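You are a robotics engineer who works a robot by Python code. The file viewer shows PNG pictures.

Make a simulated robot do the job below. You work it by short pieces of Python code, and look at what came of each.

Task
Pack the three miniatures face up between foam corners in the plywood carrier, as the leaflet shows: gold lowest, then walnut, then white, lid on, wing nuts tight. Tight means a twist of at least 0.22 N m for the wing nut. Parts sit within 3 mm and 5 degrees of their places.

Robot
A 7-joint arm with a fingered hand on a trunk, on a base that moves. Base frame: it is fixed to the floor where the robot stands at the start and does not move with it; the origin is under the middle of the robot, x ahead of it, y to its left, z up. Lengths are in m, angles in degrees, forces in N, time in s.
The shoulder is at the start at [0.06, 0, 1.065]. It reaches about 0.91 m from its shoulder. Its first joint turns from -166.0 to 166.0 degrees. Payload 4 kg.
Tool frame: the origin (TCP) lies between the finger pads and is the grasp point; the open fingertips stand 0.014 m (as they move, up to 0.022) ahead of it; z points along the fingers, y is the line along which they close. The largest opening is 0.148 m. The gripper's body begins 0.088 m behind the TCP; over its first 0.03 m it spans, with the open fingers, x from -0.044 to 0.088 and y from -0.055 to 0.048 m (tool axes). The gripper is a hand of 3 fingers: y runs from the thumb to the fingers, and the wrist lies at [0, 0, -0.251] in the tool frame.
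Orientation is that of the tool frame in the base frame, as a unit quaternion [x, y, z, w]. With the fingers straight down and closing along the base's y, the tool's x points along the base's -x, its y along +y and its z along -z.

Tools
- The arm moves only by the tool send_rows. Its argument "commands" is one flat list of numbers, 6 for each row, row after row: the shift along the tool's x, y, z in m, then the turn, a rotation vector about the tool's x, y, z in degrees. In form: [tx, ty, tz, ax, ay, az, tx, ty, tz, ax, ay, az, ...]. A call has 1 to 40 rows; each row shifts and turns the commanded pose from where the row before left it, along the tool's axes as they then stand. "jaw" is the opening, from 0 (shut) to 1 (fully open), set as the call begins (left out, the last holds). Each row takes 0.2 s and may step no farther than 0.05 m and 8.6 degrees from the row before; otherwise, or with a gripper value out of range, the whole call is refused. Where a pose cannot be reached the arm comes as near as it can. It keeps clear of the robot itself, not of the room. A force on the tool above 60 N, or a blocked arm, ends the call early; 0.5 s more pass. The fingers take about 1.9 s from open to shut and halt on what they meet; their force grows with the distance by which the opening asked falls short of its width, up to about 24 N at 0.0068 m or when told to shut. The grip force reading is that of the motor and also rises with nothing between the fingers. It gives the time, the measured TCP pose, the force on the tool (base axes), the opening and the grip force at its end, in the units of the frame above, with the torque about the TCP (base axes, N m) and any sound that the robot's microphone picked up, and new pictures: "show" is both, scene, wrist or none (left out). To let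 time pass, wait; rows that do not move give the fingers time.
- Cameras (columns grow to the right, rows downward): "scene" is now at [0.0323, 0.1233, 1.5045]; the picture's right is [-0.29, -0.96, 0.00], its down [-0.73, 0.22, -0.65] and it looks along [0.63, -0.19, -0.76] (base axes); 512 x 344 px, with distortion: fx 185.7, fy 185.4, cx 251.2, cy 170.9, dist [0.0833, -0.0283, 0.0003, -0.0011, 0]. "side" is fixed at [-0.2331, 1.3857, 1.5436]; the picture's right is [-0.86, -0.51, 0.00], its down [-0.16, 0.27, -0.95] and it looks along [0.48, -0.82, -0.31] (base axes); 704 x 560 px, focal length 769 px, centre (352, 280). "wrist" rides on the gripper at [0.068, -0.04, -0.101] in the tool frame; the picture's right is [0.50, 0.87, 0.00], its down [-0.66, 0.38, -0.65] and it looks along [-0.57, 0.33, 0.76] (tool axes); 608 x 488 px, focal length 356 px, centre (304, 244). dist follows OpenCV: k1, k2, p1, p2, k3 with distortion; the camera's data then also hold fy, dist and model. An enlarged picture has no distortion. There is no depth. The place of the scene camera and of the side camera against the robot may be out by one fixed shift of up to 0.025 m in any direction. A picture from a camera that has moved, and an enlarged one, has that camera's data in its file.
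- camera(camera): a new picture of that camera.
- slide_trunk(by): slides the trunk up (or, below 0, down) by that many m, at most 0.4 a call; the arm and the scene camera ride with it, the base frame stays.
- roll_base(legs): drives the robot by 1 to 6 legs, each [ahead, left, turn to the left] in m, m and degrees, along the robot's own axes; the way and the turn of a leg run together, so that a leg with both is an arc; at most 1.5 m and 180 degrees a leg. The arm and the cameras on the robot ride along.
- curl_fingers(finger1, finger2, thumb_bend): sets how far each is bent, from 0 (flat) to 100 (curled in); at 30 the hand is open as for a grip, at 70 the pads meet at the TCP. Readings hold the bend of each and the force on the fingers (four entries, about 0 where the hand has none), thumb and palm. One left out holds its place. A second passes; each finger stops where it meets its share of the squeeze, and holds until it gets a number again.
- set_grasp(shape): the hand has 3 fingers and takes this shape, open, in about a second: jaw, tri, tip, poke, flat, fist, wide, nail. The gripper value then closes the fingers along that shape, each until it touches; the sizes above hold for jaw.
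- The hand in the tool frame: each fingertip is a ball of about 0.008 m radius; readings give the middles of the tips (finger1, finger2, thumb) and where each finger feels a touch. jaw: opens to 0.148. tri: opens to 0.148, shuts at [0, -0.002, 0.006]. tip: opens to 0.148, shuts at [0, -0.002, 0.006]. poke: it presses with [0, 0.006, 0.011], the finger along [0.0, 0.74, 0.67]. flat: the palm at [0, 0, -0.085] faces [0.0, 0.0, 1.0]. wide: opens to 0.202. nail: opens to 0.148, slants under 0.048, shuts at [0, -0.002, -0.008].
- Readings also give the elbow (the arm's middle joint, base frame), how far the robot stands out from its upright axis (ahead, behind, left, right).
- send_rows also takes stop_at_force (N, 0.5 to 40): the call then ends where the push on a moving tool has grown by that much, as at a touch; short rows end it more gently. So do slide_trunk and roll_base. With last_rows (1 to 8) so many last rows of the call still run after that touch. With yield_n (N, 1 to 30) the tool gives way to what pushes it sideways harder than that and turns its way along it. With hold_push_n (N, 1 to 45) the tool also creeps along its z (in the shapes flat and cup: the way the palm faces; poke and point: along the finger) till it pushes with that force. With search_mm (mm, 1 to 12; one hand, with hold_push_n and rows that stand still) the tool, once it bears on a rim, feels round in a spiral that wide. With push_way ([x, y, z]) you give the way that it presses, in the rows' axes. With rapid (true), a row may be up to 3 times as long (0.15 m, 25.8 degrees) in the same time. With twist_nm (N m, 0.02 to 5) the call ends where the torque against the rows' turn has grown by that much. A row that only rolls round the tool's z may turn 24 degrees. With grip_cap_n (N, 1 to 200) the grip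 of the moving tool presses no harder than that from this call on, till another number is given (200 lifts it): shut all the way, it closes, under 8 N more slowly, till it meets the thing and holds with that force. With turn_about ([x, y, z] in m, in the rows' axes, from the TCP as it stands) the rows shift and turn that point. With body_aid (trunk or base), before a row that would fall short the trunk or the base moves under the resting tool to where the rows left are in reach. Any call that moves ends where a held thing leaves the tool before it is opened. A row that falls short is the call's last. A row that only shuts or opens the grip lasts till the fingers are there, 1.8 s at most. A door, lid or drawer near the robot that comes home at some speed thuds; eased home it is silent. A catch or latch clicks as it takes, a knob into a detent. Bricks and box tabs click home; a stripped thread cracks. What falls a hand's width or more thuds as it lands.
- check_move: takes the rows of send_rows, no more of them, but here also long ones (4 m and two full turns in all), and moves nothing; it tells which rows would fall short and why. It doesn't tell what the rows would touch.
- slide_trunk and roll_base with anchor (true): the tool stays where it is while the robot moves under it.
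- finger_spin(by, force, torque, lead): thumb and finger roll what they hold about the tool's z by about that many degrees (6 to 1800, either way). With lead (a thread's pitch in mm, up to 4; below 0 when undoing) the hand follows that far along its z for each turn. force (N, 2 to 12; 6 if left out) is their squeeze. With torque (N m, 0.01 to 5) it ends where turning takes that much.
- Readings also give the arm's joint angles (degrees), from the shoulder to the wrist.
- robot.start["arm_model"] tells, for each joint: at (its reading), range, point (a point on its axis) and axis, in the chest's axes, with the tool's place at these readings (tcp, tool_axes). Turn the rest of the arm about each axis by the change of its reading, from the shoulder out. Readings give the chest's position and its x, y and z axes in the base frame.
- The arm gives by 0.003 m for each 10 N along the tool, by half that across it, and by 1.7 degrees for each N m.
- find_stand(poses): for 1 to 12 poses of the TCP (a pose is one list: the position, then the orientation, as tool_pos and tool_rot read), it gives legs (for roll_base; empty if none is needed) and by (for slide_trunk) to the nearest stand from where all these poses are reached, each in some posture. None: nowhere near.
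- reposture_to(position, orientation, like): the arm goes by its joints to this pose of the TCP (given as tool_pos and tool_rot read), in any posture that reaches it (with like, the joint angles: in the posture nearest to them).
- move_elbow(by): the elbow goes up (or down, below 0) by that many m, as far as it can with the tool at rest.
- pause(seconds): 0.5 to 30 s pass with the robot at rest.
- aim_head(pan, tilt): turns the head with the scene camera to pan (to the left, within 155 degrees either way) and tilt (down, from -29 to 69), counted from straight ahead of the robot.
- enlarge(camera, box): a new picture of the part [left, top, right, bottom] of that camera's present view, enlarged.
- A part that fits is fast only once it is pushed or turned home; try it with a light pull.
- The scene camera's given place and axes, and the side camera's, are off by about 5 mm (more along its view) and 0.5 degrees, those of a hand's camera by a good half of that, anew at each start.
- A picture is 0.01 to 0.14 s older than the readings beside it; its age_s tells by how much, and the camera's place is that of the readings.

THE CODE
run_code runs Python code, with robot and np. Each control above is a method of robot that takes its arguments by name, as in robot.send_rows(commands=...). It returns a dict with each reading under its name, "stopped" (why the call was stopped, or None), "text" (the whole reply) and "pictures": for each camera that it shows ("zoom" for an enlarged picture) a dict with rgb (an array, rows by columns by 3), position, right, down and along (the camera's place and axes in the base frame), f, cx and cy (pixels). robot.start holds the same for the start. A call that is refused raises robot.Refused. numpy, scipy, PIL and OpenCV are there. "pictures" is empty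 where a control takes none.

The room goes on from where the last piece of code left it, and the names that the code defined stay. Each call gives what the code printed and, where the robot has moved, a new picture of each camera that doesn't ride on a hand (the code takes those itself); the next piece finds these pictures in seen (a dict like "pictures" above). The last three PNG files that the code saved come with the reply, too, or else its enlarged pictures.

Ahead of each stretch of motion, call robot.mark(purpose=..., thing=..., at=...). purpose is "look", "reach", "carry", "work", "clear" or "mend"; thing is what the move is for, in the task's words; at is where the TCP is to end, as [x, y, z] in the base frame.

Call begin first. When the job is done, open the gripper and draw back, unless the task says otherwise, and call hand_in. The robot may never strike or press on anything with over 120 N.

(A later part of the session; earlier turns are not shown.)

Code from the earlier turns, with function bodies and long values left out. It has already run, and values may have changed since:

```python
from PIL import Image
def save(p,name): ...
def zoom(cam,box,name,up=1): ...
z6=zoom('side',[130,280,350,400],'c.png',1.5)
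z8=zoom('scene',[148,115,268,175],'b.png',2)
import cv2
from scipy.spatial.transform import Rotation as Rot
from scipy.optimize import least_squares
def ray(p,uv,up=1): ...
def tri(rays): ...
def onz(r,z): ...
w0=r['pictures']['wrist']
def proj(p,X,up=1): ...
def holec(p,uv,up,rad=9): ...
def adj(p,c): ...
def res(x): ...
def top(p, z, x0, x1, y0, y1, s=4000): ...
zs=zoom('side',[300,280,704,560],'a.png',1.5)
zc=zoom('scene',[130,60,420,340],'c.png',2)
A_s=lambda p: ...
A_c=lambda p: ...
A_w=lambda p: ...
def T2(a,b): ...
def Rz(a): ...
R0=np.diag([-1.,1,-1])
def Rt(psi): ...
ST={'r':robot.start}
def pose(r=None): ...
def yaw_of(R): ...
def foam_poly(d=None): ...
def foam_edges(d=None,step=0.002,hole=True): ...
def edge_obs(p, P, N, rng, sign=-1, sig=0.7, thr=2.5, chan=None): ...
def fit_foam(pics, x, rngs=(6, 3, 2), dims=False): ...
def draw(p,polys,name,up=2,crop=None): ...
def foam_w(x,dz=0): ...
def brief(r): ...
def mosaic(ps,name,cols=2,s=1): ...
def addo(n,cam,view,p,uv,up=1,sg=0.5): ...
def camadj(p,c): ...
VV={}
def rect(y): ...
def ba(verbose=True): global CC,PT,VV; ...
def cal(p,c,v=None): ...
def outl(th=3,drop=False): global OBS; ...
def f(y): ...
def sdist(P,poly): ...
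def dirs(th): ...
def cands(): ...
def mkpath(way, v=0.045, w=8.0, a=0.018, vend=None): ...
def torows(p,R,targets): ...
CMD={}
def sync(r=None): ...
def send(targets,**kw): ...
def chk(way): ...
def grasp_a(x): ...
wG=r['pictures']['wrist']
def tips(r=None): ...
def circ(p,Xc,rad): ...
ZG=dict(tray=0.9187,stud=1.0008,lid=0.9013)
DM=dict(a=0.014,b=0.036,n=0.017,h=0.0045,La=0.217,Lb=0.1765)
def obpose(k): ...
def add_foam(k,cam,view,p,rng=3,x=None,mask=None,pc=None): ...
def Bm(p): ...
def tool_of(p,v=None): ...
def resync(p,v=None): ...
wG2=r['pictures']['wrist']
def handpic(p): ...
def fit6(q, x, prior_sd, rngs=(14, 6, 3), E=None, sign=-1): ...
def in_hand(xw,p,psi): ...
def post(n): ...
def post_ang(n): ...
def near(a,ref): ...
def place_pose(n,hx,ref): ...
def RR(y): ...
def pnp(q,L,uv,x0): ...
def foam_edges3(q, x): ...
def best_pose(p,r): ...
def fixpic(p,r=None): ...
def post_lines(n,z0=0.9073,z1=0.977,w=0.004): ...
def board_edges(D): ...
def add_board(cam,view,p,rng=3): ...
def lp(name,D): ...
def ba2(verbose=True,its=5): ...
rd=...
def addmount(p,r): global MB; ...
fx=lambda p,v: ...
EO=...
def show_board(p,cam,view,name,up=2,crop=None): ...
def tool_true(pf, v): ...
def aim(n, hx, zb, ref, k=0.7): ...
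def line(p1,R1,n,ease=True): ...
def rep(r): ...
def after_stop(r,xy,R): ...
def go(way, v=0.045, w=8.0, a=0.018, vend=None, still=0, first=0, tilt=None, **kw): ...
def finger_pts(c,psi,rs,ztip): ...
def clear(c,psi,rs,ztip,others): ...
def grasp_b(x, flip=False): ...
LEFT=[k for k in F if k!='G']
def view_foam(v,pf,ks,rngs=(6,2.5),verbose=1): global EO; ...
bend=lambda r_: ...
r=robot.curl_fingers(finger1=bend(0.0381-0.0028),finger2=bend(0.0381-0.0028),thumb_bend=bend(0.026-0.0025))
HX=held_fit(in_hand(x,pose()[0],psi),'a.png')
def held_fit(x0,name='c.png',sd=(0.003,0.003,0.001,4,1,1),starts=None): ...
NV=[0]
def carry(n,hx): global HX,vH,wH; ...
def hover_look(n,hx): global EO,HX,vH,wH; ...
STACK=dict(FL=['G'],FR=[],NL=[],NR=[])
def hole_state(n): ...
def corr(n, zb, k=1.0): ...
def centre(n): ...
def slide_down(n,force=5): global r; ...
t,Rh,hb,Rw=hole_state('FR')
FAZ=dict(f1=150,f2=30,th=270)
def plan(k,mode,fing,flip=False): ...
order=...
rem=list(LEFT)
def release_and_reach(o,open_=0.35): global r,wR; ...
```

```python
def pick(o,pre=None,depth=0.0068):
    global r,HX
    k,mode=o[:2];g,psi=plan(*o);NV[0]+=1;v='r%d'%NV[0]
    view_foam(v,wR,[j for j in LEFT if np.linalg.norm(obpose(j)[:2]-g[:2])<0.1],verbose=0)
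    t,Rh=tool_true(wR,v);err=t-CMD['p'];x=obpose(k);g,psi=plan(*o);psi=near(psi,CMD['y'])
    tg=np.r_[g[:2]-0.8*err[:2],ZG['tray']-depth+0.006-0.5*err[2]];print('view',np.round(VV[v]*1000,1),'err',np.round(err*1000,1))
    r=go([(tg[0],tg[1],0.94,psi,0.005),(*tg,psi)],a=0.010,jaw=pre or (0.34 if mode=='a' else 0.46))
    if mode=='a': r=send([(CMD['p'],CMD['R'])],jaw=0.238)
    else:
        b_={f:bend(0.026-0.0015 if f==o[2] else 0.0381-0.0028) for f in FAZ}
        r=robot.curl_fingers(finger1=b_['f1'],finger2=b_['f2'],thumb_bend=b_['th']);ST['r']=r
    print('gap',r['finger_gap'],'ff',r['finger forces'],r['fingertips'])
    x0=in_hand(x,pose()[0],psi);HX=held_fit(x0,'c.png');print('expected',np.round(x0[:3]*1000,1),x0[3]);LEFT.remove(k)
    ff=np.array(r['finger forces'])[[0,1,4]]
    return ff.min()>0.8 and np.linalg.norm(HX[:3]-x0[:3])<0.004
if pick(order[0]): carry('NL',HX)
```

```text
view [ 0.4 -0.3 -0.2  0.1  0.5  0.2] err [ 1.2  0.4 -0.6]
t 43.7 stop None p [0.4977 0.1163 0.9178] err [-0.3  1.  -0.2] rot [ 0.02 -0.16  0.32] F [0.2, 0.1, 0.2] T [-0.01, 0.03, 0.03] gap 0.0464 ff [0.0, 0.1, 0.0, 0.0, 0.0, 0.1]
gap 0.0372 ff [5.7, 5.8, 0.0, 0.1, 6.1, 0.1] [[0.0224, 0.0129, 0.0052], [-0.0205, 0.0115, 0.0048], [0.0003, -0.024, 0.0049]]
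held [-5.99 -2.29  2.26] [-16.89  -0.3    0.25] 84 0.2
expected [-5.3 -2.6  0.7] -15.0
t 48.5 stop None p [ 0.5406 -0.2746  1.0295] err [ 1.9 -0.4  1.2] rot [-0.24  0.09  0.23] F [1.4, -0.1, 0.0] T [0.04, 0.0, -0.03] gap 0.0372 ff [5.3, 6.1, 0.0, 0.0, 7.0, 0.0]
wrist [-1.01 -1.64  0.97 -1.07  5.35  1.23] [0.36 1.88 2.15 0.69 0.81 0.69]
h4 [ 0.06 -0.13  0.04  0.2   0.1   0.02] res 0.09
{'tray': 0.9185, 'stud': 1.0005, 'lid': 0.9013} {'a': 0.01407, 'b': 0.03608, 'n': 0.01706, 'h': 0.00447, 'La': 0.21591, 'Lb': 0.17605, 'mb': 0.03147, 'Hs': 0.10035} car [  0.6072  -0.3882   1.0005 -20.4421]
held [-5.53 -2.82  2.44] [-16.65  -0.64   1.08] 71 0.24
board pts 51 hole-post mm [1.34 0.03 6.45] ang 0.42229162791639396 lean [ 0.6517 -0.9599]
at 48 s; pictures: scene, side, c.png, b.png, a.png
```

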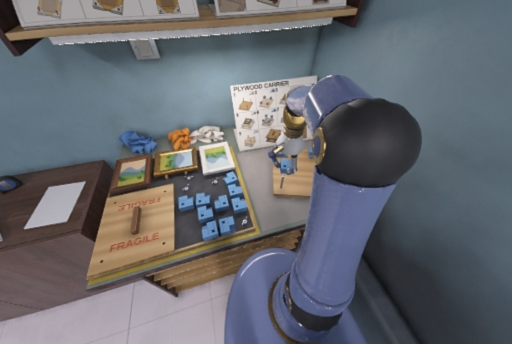

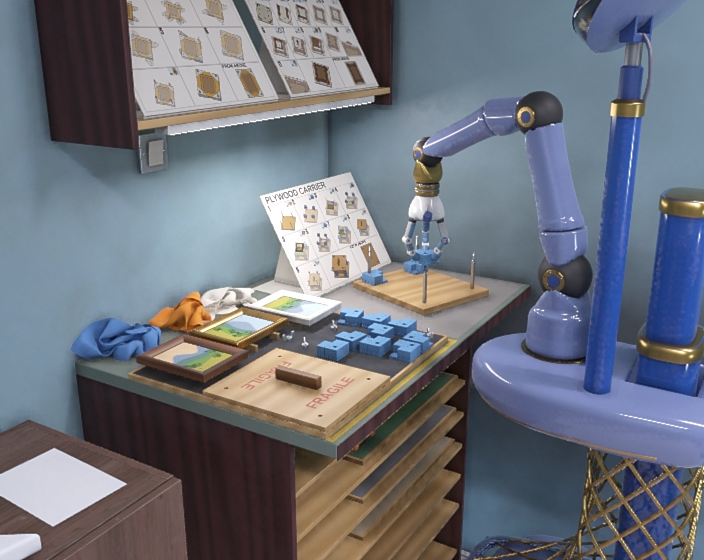

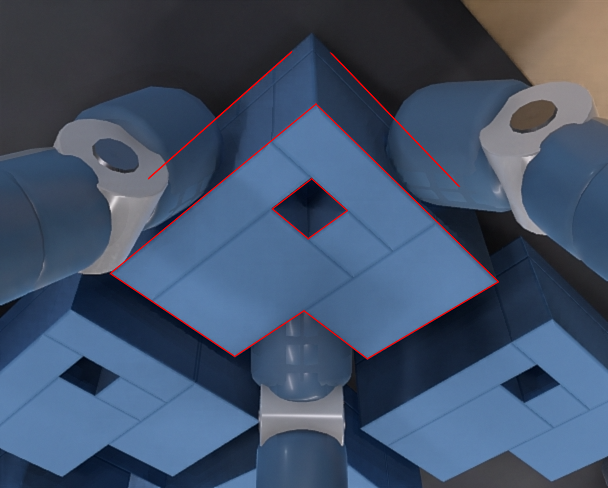

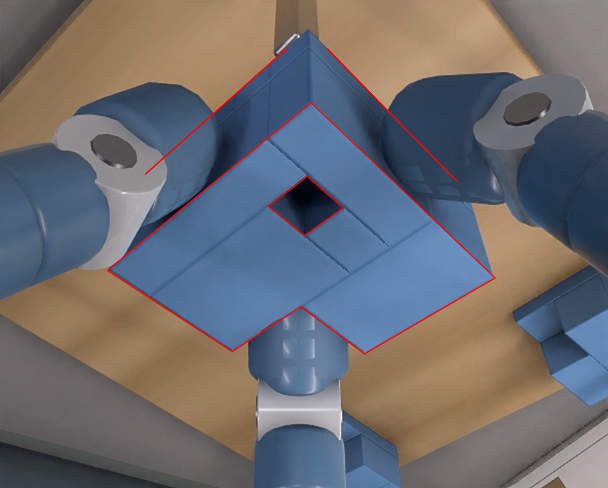

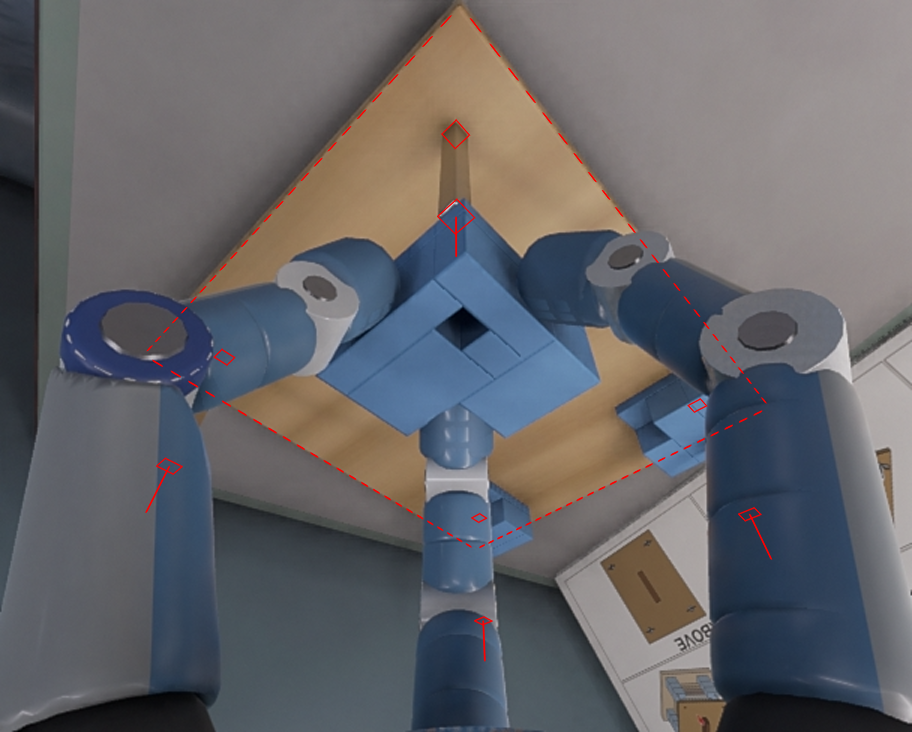

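```python
def slide_down(n,force=5):
    global r
    p1,R1=corr(n,ZG['stud']+0.0012,0.8);zb=ZG['stud']-0.100+0.025*len(STACK[n]);zend=p1[2]-(ZG['stud']+0.0012-zb)-0.002
    m=int(np.ceil((p1[2]-zend)/0.005));tg=line(p1,R1,2,False)+[(np.r_[p1[:2],z],R1) for z in np.linspace(p1[2],zend,m+1)[1:]]
    r=robot.send_rows(commands=torows(CMD['p'],CMD['R'],tg),stop_at_force=force);ST['r']=r
    if r['stopped']: after_stop(r,p1,R1)
    else: CMD['p']=tg[-1][0];CMD['R']=R1;CMD['y']=yaw_of(R1)
    rep(r);hx=held_fit(HX,'c.png',sd=(0.003,0.003,0.003,4,2,2));p,R=pose(r);Rh=R@R0;top_=p+Rh@hx[:3];Rw=Rh@RR(hx)
    da=near(np.degrees(np.arctan2(Rw[1,0],Rw[0,0]))-post_ang(n),0)
    print('top above its place mm %.1f'%((top_[2]-zb-0.025)*1000),'xy',np.round((top_-post(n))[:2]*1000,1),'ang %.1f'%da,'lean',np.degrees(Rw[:2,2]))
    return (top_[2]-zb-0.025)<0.0015 and abs(da)<2
def seat(n,k):
    t,Rh,hb,Rw=hole_state(n)
    if np.linalg.norm((hb-post(n))[:2])>0.0026 or np.linalg.norm(Rw[:2,2])>0.035:
        centre(n);t,Rh,hb,Rw=hole_state(n)
        if np.linalg.norm((hb-post(n))[:2])>0.0026: return False
    ok=slide_down(n)
    if ok: STACK[n].append(k)
    return ok
if seat('NL','B'):
    release_and_reach(order[1],0.36)
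```

```text
t 53.8 stop stopped in row 23: the force on the tool changed by as much as was asked; the commanded pose now lies on the row's line, as far along as the tool got p [ 0.539  -0.2735  0.9217] err [1.9 0.4 0. ] rot [-0.06  0.06  0.33] F [-0.2, 0.7, 1.1] T [0.0, 0.0, 0.01] gap 0.036 ff [3.8, 6.1, 0.0, 0.0, 5.8, 0.1]
held [-4.04 -1.7   1.72] [-17.74  -0.77   0.96] 63 0.24
top above its place mm -2.2 xy [ 0.7 -1.3] ang -0.9 lean [ 0.2485 -0.1835]
t 58.8 stop None p [0.5667 0.117  0.9583] err [-0.2  1.4  3.3] rot [-0.02  0.16 -0.15] F [0.4, -0.1, 0.3] T [0.0, 0.01, -0.02] gap 0.053 ff [0.0, 0.1, 0.0, 0.1, 0.0, 0.1]
at 59 s; pictures: scene, side, c.png, a.png
```

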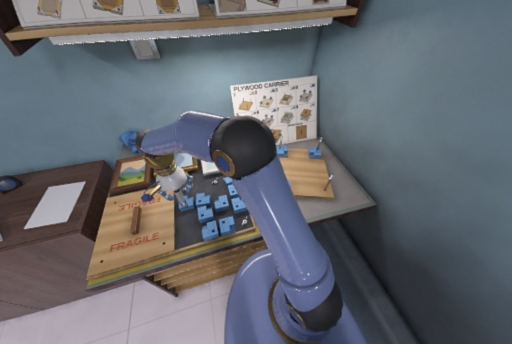

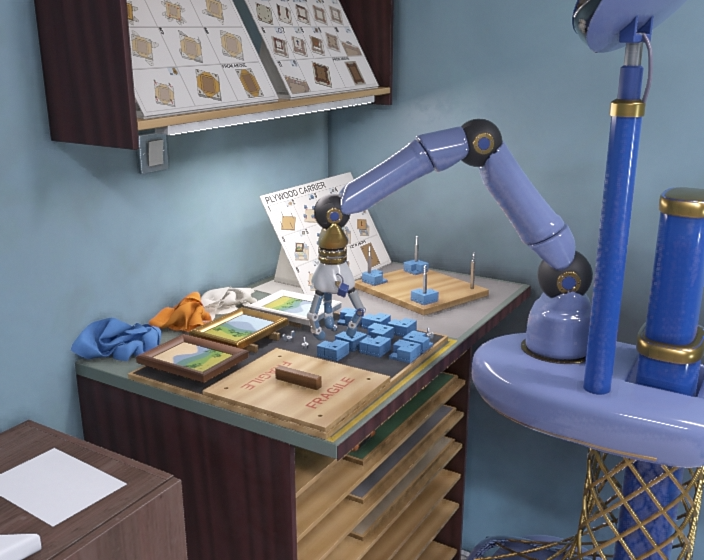

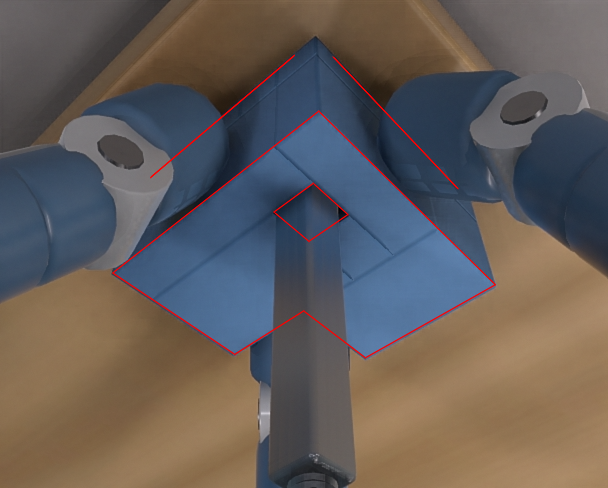

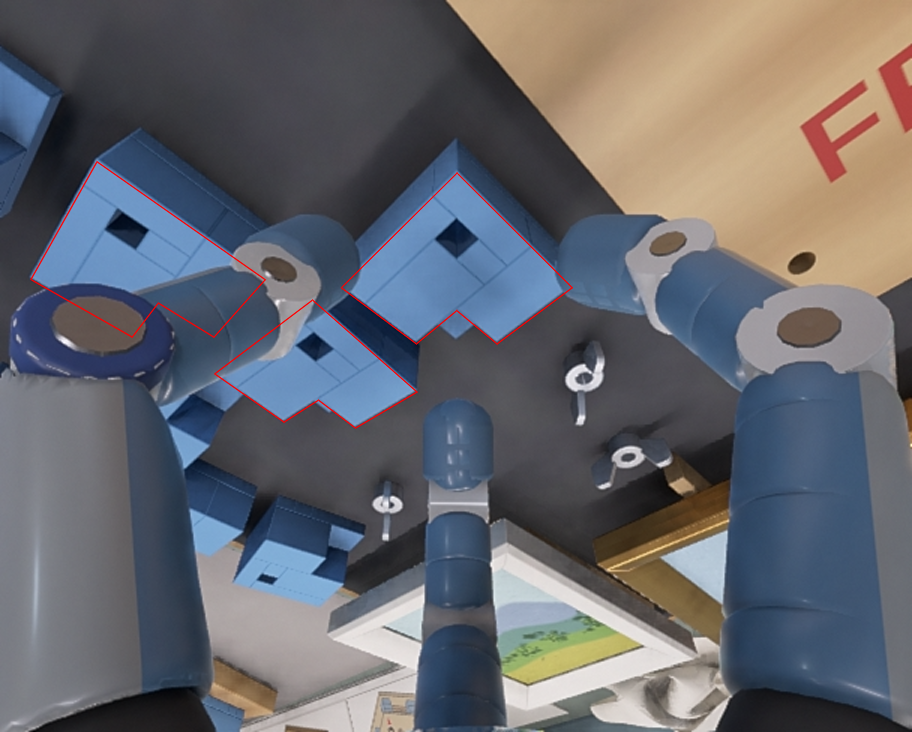

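```python
def zfix():
    e=pose()[0][2]-CMD['p'][2]
    if abs(e)>0.0013: CMD['p']=CMD['p']+[0,0,e-0.0003*np.sign(e)]
zfix()
if pick(order[1],pre=0.36): carry('NR',HX)
```

```text
view [ 0.1  0.5 -0.  -0.3  0.3 -0.2] err [0.2 1.1 0.6]
t 60.1 stop None p [0.5689 0.1165 0.9147] err [ 2.2  1.7 -2.6] rot [ 0.05  0.25 -0.14] F [-0.1, -0.3, -0.7] T [-0.03, 0.0, 0.0] gap 0.053 ff [0.1, 0.1, 0.0, 0.0, 0.0, 0.1]
gap 0.0361 ff [6.9, 7.9, 0.0, 0.0, 7.2, 0.1] [[0.022, 0.0134, 0.0047], [-0.0216, 0.0121, 0.0046], [0.0001, -0.0247, 0.0044]]
held [-5.88 -2.49  3.81] [-16.4   -0.53   0.97] 85 0.21
expected [-6.1 -5.8  3.4] -15.0
t 65.7 stop None p [ 0.4832 -0.4302  1.0247] err [ 1.8  0.7 -2. ] rot [ 0.12  0.23 -0.09] F [-0.2, 0.2, -0.4] T [-0.03, 0.0, -0.05] gap 0.0369 ff [2.9, 4.5, 0.0, 0.0, 4.0, 0.0]
wrist [-0.99 -1.6   0.95 -1.21  5.52  1.15] [0.35 1.88 2.15 0.66 0.78 0.66]
h6 [ 0.12  0.37 -0.12 -0.55  0.19 -0.02] res 0.16
{'tray': 0.9184, 'stud': 1.0004, 'lid': 0.9012} {'a': 0.01408, 'b': 0.03608, 'n': 0.01706, 'h': 0.00447, 'La': 0.21598, 'Lb': 0.17611, 'mb': 0.03149, 'Hs': 0.1004} car [  0.6073  -0.3883   1.0004 -20.439 ]
held [-4.81 -2.81  3.8 ] [-16.65  -0.49   1.57] 77 0.36
board pts 43 hole-post mm [2.5  0.45 3.86] ang -0.34437910037521036 lean [1.7684 0.2952]
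at 66 s; pictures: scene, side, c.png, b.png, a.png
```

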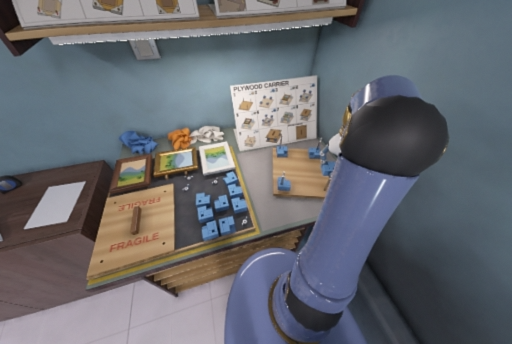

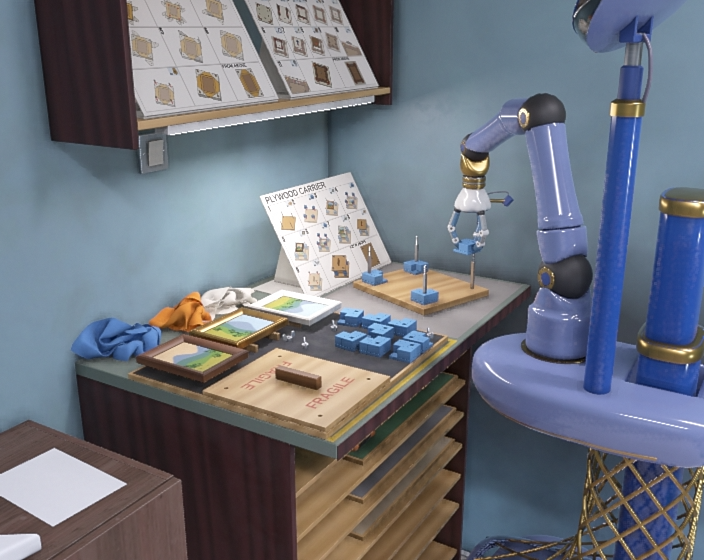

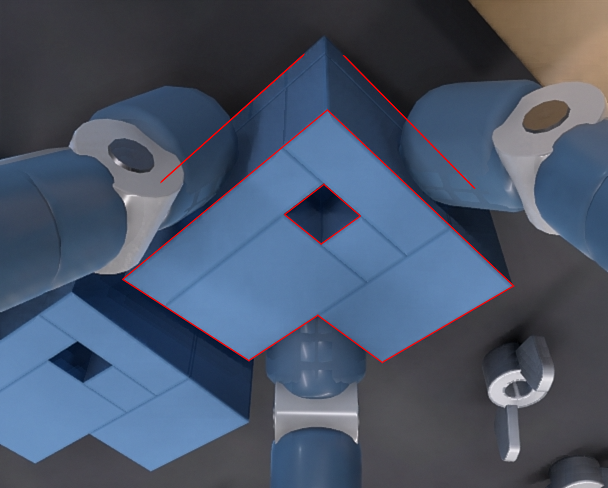

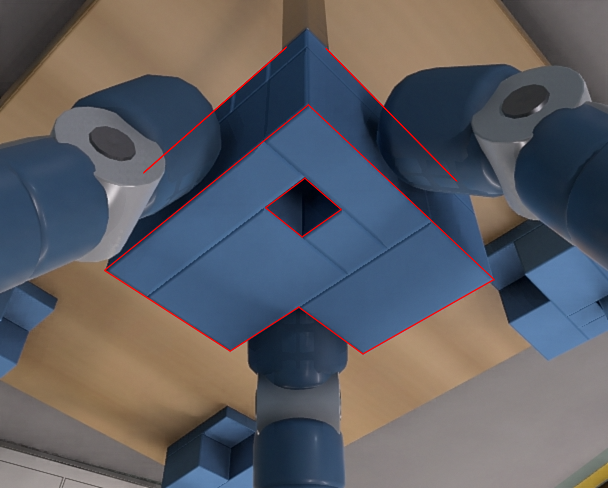

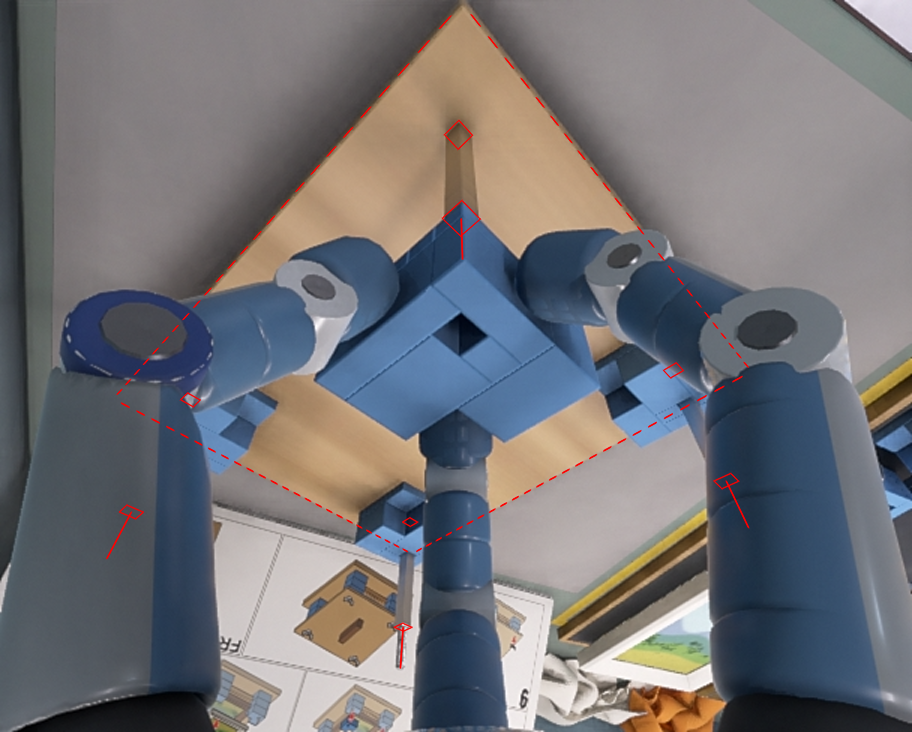

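```python
CMD['p']=CMD['p']+[0.0011,0.0005,-0.0021]
print(seat('NR','C'))
s3=zoom('side',[345,225,500,325],'b.png',1.3)
```

```text
t 71.1 stop stopped in row 23: the force on the tool changed by as much as was asked; the commanded pose now lies on the row's line, as far along as the tool got p [ 0.481  -0.4308  0.9212] err [1.6 0.1 0. ] rot [-0.18  0.03  0.14] F [0.0, -0.7, 1.4] T [-0.02, 0.01, 0.02] gap 0.0362 ff [3.9, 6.8, 0.0, 0.0, 5.7, 0.1]
held [-4.6  -2.71  4.45] [-16.9   -0.28   1.58] 60 0.18
top above its place mm 0.1 xy [ 0.8 -0.1] ang -0.0 lean [0.2139 0.1124]
True
at 71 s; pictures: scene, side, c.png, b.png
```

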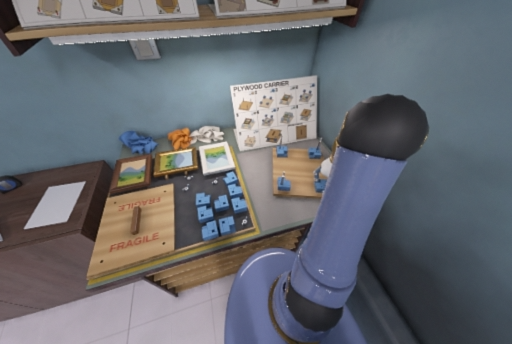

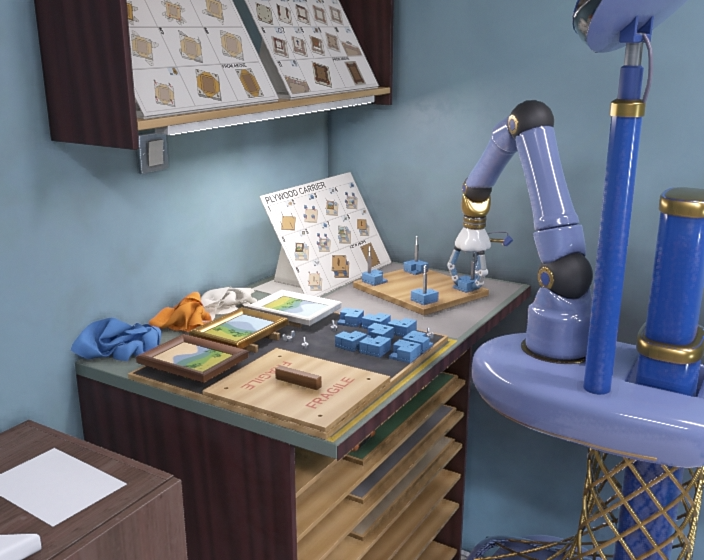

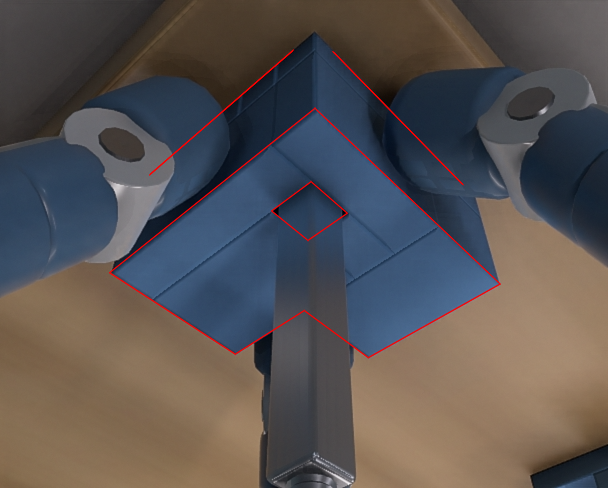

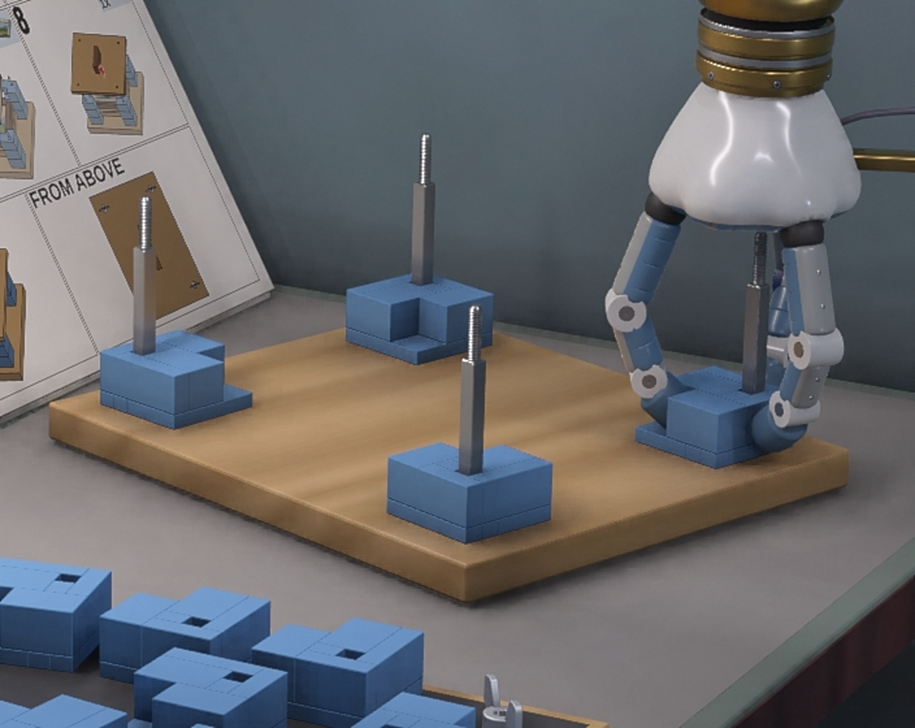

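```python
sf=zoom('side',[190,285,345,355],'a.png',1.6)
cf=zoom('scene',[150,135,240,185],'b.png',2.2)
wGf=fixpic(wG,rd['wrist2']);wG2f=fixpic(wG2,rd['wrist3'])
ims=[cv2.resize(np.asarray(p['rgb'])[230:440,110:500],None,fx=3,fy=3,interpolation=cv2.INTER_CUBIC) for p in (wG,wG2)]
mosaic(ims,'c.png',1)
```

```text
at 71 s; pictures: a.png, b.png, c.png
```

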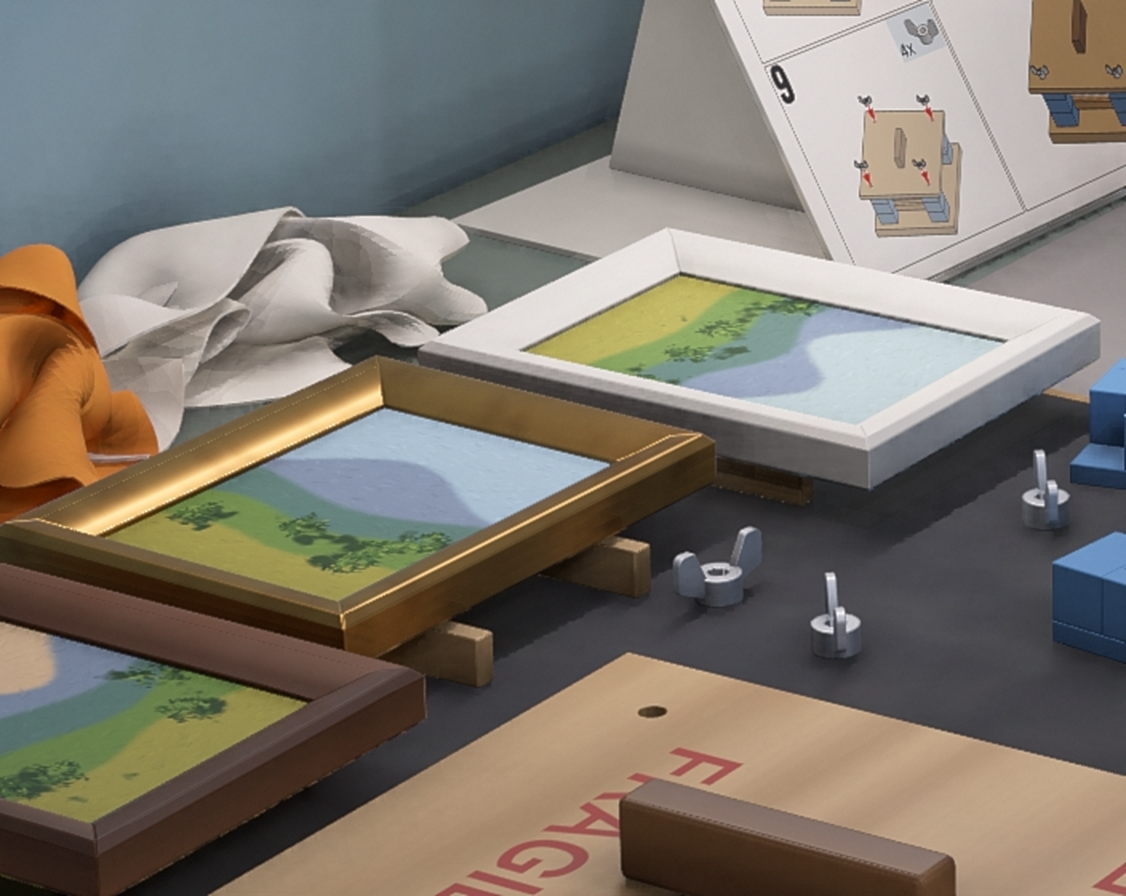

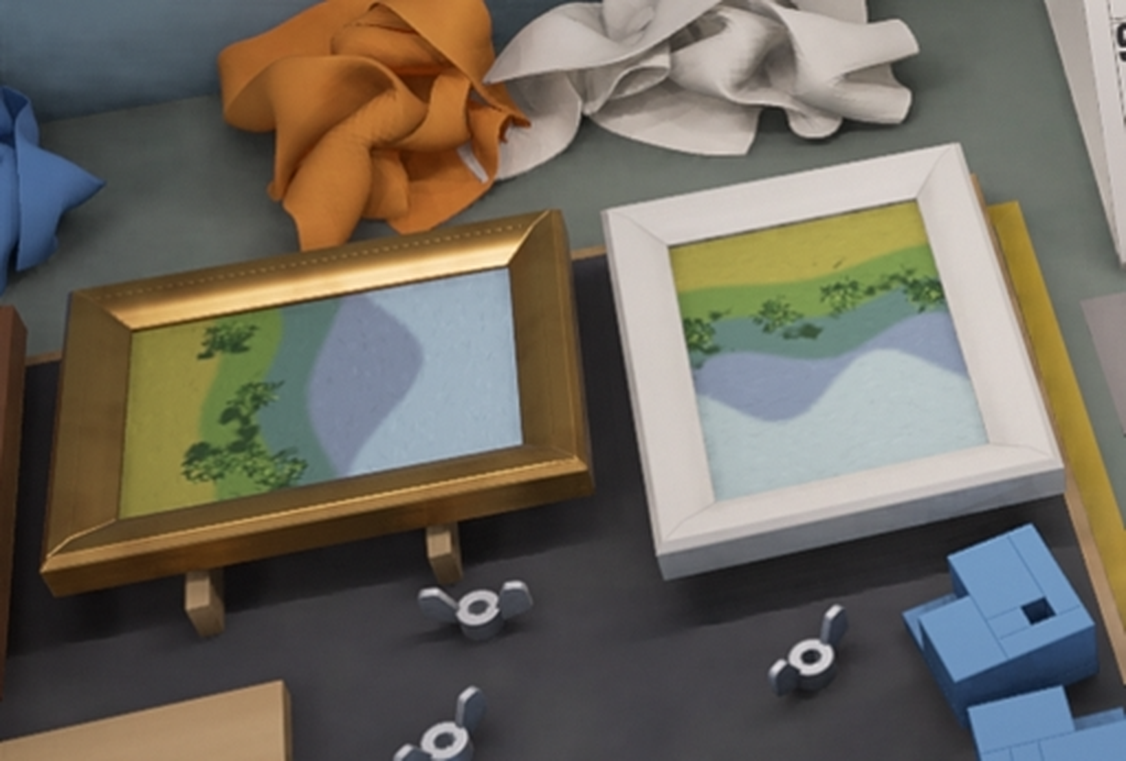

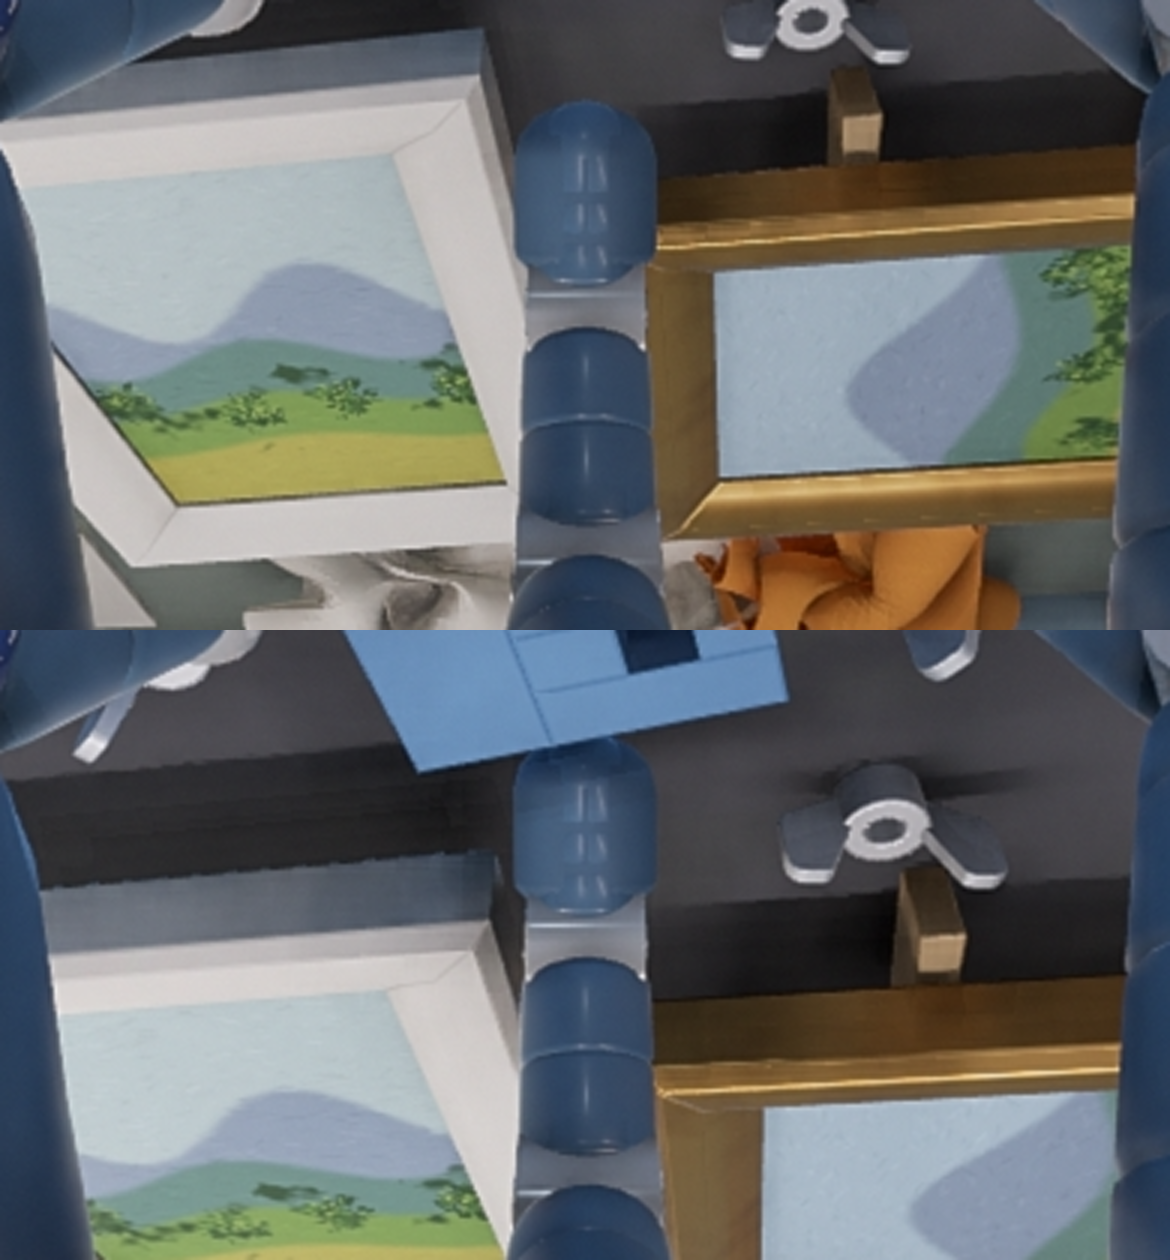

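```python
S_=cal(sf,'side','side0');C_=cal(cf,'scene','scene1');S6=cal(z6,'side','side0');C8=cal(z8,'scene','scene0');W2=cal(wGf,'wrist','wrist2');W3=cal(wG2f,'wrist','wrist3')
un=lambda uv,up:(np.array(uv,float)+.5)/up-.5
w2=lambda u,v:un((u,v),3)+[110,230];w3=lambda u,v:un((u,v-630),3)+[110,230]
# frame local: +x = sky (long axis), y left. levels: b bottom, s side top, p picture inner edge
FP=[('white',S_,un((869,489),1.6),(1,-1),'b'),('white',S_,un((869,448),1.6),(1,-1),'s'),('white',S_,un((1100,321),1.6),(1,1),'s'),('white',S_,un((1100,358),1.6),(1,1),'b'),('white',S_,un((418,352),1.6),(-1,-1),'s'),
('white',S_,un((680,273),1.6),(-1,1),'p'),('white',C_,un((666,580),2.2),(1,-1),'b'),('white',C_,un((1064,492),2.2),(1,1),'b'),('white',C_,un((657,556),2.2),(1,-1),'s'),('white',C_,un((1064,467),2.2),(1,1),'s'),('white',C_,un((601,212),2.2),(-1,-1),'s'),('white',C_,un((961,143),2.2),(-1,1),'s'),
('white',C_,un((668,245),2.2),(-1,-1),'p'),('white',C_,un((917,198),2.2),(-1,1),'p'),('white',C_,un((715,502),2.2),(1,-1),'p'),('white',C_,un((990,443),2.2),(1,1),'p'),
('white',W2,w2(484,29),(1,-1),'b'),('white',W2,w2(479,73),(1,-1),'s'),('white',W2,w2(395,154),(1,-1),'p'),('white',W2,w2(176,506),(-1,1),'p'),('white',W3,w3(493,850),(1,-1),'b'),('white',W3,w3(488,920),(1,-1),'s'),
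('gold',S_,un((717,442),1.6),(1,-1),'s'),('gold',S_,un((717,483),1.6),(1,-1),'b'),('gold',S_,un((344,618),1.6),(-1,-1),'s'),('gold',S_,un((383,406),1.6),(1,1),'p'),
('gold',C_,un((132,330),2.2),(-1,1),'p'),('gold',C_,un((509,266),2.2),(1,1),'p'),('gold',C_,un((522,444),2.2),(1,-1),'p'),('gold',C_,un((119,519),2.2),(-1,-1),'p'),('gold',C_,un((53,597),2.2),(-1,-1),'b'),('gold',C_,un((594,493),2.2),(1,-1),'b'),('gold',C_,un((561,210),2.2),(1,1),'s'),('gold',C_,un((70,292),2.2),(-1,1),'s'),
('gold',W2,w2(719,480),(1,1),'p'),
('wal',S_,un((425,678),1.6),(-1,-1),'s'),('wal',S_,un((425,718),1.6),(-1,-1),'b'),('wal',S6,un((354,624),1.5),(-1,1),'b'),('wal',S6,un((31,500),1.5),(1,1),'s'),('wal',S6,un((260,431),1.5),(1,-1),'p'),
('wal',C8,un((109,324),2),(1,1),'p'),('wal',C8,un((105,485),2),(-1,1),'p'),('wal',C8,un((291,447),2),(-1,-1),'p'),('wal',C8,un((279,295),2),(1,-1),'p'),('wal',C8,un((62,533),2),(-1,1),'b')]
fn=['gold','wal','white']
def fres(x):
    zb,hs,hp,L,Wd,m=x[9:];r=[]
    for n,q,uv,s,lv in FP:
        y=x[fn.index(n)*3:][:3];i=m if lv=='p' else 0
        P=np.array([y[0],y[1],zb])+Rz(y[2]*1000)@[s[0]*(L/2-i),s[1]*(Wd/2-i),dict(b=0,s=hs,p=hp)[lv]];r.append(proj(q,P)[0]-uv)
    return np.concatenate(r)
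s=least_squares(fres,[0.807,0.137,-0.09,0.79,0.313,0,0.778,-0.04,0.18,0.91,0.014,0.008,0.18,0.14,0.022],x_scale=1e-3,loss='soft_l1')
print(s.x[:9].reshape(3,3)*[1,1,1000],s.x[9:],np.median(np.abs(s.fun)),np.abs(s.fun).max())
FR_={n:np.array([*s.x[3*i:3*i+2],s.x[9],s.x[3*i+2]*1000]) for i,n in enumerate(fn)}
for n,a_,b_ in [('ridge',(866,428),(668,536)),('strip1 end top',(640,547),(441,553)),('strip2 end top',(483,636),(201,604)),('nut1',(720,572),(477,607)),('nut2',(836,626),(444,742)),('nut3',(1046,496),(811,656)),('nut1 wing',(750,530),(516,583))]:
    print(n,tri([ray(S_,a_,1.6),ray(C_,b_,2.2)]))
print('orange cloth',tri([ray(S_,(95,485),1.6),ray(C_,(315,245),2.2)]),tri([ray(S_,(55,246),1.6),ray(C_,(470,0),2.2)]))
Image.fromarray(top(C_,0.915,0.68,0.99,-0.12,0.25,2600)).save('a.png')
```

```text
[[  0.8052   0.1356 -91.8789]
 [  0.7867   0.3125  -0.2392]
 [  0.7762  -0.0405 179.8717]] [0.91   0.0131 0.0085 0.1795 0.1398 0.022 ] 0.31966082862152234 7.12832570164386
ridge (array([0.6901, 0.0248, 0.928 ]), [np.float64(0.000575139829097375), np.float64(0.0005751398290972972)])
strip1 end top (array([0.7231, 0.1021, 0.9078]), [np.float64(0.00037190991370696677), np.float64(0.00037190991370700526)])
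strip2 end top (array([0.7235, 0.1814, 0.9072]), [np.float64(0.00010735535900307581), np.float64(0.00010735535900295909)])
nut1 (array([0.7   , 0.093 , 0.9015]), [np.float64(0.00022515696526249584), np.float64(0.00022515696526253075)])
nut2 (array([0.6467, 0.1078, 0.9003]), [np.float64(7.341238320720873e-05), np.float64(7.341238320718869e-05)])
nut3 (array([ 0.6468, -0.0125,  0.9013]), [np.float64(3.0273016326916364e-05), np.float64(3.0273016326670105e-05)])
nut1 wing (array([0.6989, 0.0779, 0.9104]), [np.float64(0.00017412203894037366), np.float64(0.0001741220389400811)])
orange cloth (array([0.9081, 0.141 , 0.9022]), [np.float64(0.0028592624438958615), np.float64(0.0028592624438957674)]) (array([0.9885, 0.0649, 0.9459]), [np.float64(0.0031793926519786426), np.float64(0.003179392651978661)])
at 71 s; pictures: a.png
```

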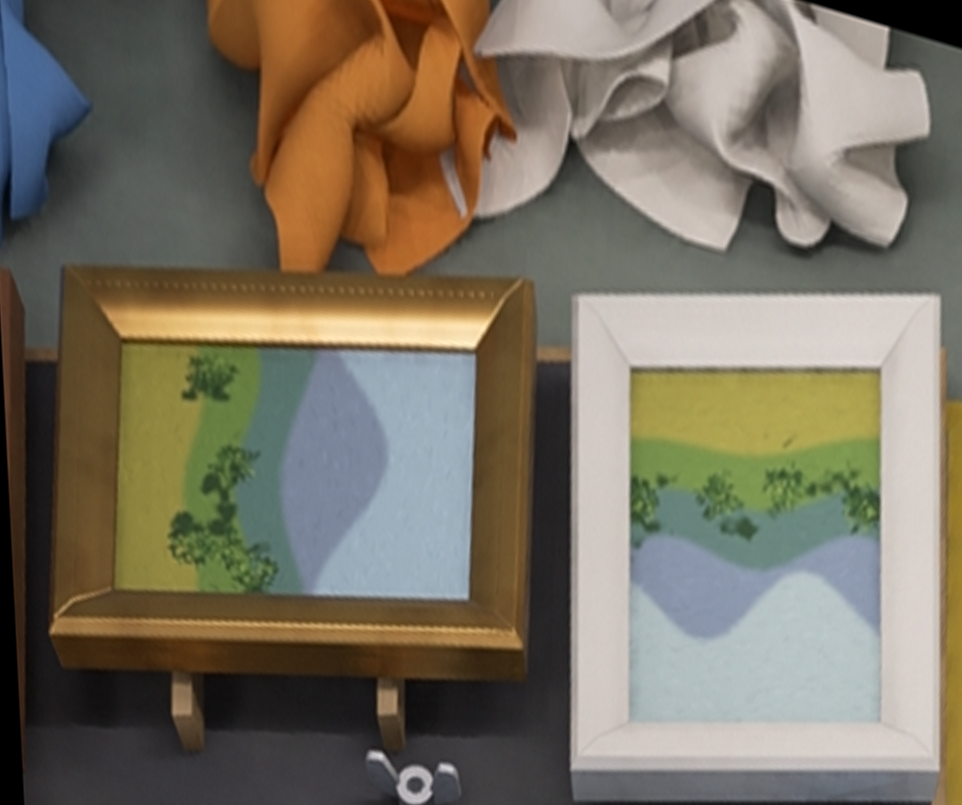

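```python
for n_,a_,b_ in (('NL',(98,543),(202,447)),('NR',(602,121),(799,289))):
    print(n_,tri([ray(cal(zs,'side','side0'),a_,1.5),ray(cal(zc,'scene','scene0'),b_,2)]))
p0=CMD['p'];y0=CMD['y']
robot.mark(purpose='clear',thing='foam corner',at=[float(p0[0]),float(p0[1]),1.04])
r=send([(p0,CMD['R'])],jaw=0.36)
r=go([(p0[0],p0[1],1.045,y0,0.028),(p0[0]+0.05,p0[1]+0.11,1.045,y0-35)])
def roll(dx,dy,purpose,thing):
    global r
    p0,R0_=pose();c0=np.array(ST['r']['chest position'])
    robot.mark(purpose=purpose,thing=thing,at=[float(p0[0]+dx),float(p0[1]+dy),float(p0[2])])
    r=robot.roll_base(legs=[[dx,dy,0]]);a0=np.array(ST['r']['chest axes'])[0];ST['r']=r;a1=np.array(r['chest axes'])[0]
    dh=np.degrees(np.arctan2(a1[1],a1[0])-np.arctan2(a0[1],a0[0]));p1,R1=pose()
    CMD['p']=CMD['p']+(p1-p0)*[1,1,0];CMD['R']=Rz(dh)@CMD['R'];CMD['y']+=dh
    print('base',r['robot x, y, heading'],r['chest position'],'dh',dh,r['stopped']);rep(r)
roll(0.014,0.255,'reach','gold miniature')
RT=0.066
def frame_grasp(x,end=1,rt=RT):
    # third finger at the sky end (end=1) or the other; returns TCP xy and that finger's azimuth
    az=x[3]+(0 if end==1 else 180);d=Rz(az)@[1,0,0];return x[:3]+d*(0.098-rt),az
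g,az=frame_grasp(FR_['gold']);print(g,az)
chk([(g[0],g[1],0.97,az-30),(g[0],g[1],0.92,az-30),(g[0],g[1],0.96,az-30),(g[0]-0.1,g[1],1.0,az-30)])
```

```text
NL (array([0.3795, 0.4051, 0.8769]), [np.float64(0.00034735820838867435), np.float64(0.00034735820838872054)])
NR (array([ 0.3692, -0.5937,  0.8838]), [np.float64(0.0017566762733543066), np.float64(0.0017566762733542773)])
t 75.1 stop None p [ 0.5312 -0.3221  1.0457] err [ 1.8 -1.2  0.7] rot [-0.25 -0.03  0.17] F [-1.0, 0.0, 0.4] T [-0.02, 0.02, 0.03] gap 0.0535 ff [0.1, 0.0, 0.0, 0.0, 0.0, 0.1]
base [0.1195, 0.0914, -0.1] [0.1192, 0.0931, 1.0642] dh -0.16042797515010576 None
t 77.4 stop None p [ 0.5435 -0.0695  1.0438] err [ 1.8 -1.2 -1.2] rot [-0.22  0.08  0.22] F [-0.4, 0.5, -0.1] T [0.0, 0.02, 0.02] gap 0.0535 ff [0.0, 0.0, 0.1, 0.1, 0.0, 0.0]
[0.8042 0.1036 0.91  ] -91.8788564243066
every row is in reach
fingertips at the last pose, as now bent (base frame): [[0.736, 0.119, 0.993], [0.705, 0.068, 0.993], [0.676, 0.121, 0.993]]
at 77 s; pictures: scene, side
```

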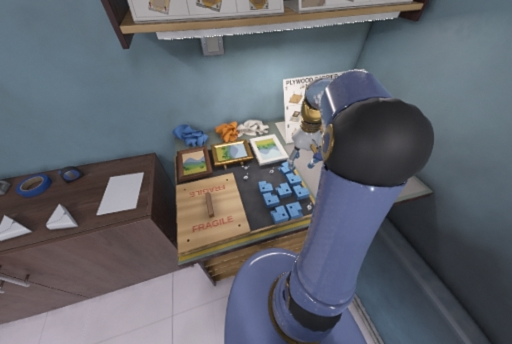

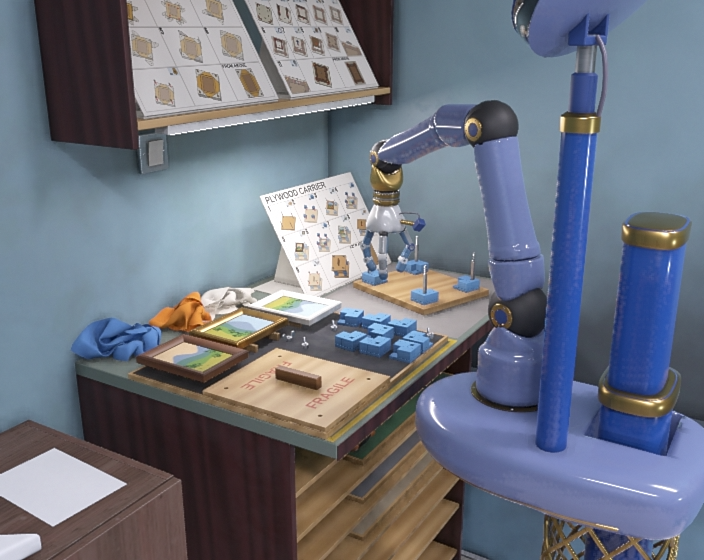

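```python
psi=az-30
robot.mark(purpose='reach',thing='gold miniature',at=[float(g[0]),float(g[1]),0.921])
r=go([(g[0]-0.04,g[1]-0.025,1.0,psi+5,0.06),(g[0],g[1],0.975,psi,0.015),(g[0],g[1],0.955,psi)],jaw=1.0,vend=0.006)
r=robot.curl_fingers(finger1=21.5,thumb_bend=21.5,finger2=bend(0.067));ST['r']=r
print(r['bend'],r['fingertips'],[round(float(np.hypot(*t[:2])),4) for t in r['fingertips']]);rep(r)
wF=fixpic(robot.camera(camera='wrist')['pictures']['wrist'])
def frame_polys(x,R=None):
    R=Rz(x[3]) if R is None else R
    rc=lambda L,W,z:np.array([(L,W,z),(-L,W,z),(-L,-W,z),(L,-W,z)])@R.T+x[:3]
    return [rc(0.09,0.07,0),rc(0.09,0.07,0.0135),rc(0.068,0.048,0.0085)]
def dense(P,n=12): return [np.linspace(P[i],P[(i+1)%4],n) for i in range(4)]
def draw_frames(q,xs,name,up=2,extra=(),crop=None):
    L=[]
    for x in xs:
        for P in (frame_polys(*x) if isinstance(x,tuple) else frame_polys(x)):
            for seg in dense(P,30):
                seg=seg[(seg-q['position'])@q['along']>0.03]
                L+=[seg[i:i+2] for i in range(0,len(seg)-1,2)]
    draw(q,L+list(extra),name,up,crop)
draw_frames(cal(wF,'wrist'),[FR_['gold'],FR_['white']],'a.png',2)
sf2=zoom('side',[170,260,325,365],'b.png',1.6)
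```

```text
t 81.2 stop None p [0.8071 0.1023 0.9547] err [ 2.9 -1.3 -0.3] rot [0.1  0.06 0.54] F [-0.3, 0.2, 0.6] T [-0.01, 0.0, -0.02] gap 0.1473 ff [0.0, 0.0, 0.0, 0.0, 0.0, 0.0]
[22.0, 34.0, 17.0] [[0.0794, 0.0466, 0.0008], [-0.064, 0.0374, 0.0061], [-0.0004, -0.0931, 0.0008]] [0.0921, 0.0741, 0.0931]
t 82.5 stop None p [0.8072 0.1023 0.9545] err [ 3.  -1.3 -0.5] rot [0.1  0.06 0.54] F [-0.5, 0.7, -0.3] T [0.01, -0.06, -0.01] gap 0.1448 ff [0.0, 0.0, 0.0, 0.1, 0.0, 0.1]
at 82 s; pictures: scene, side, a.png, b.png
```

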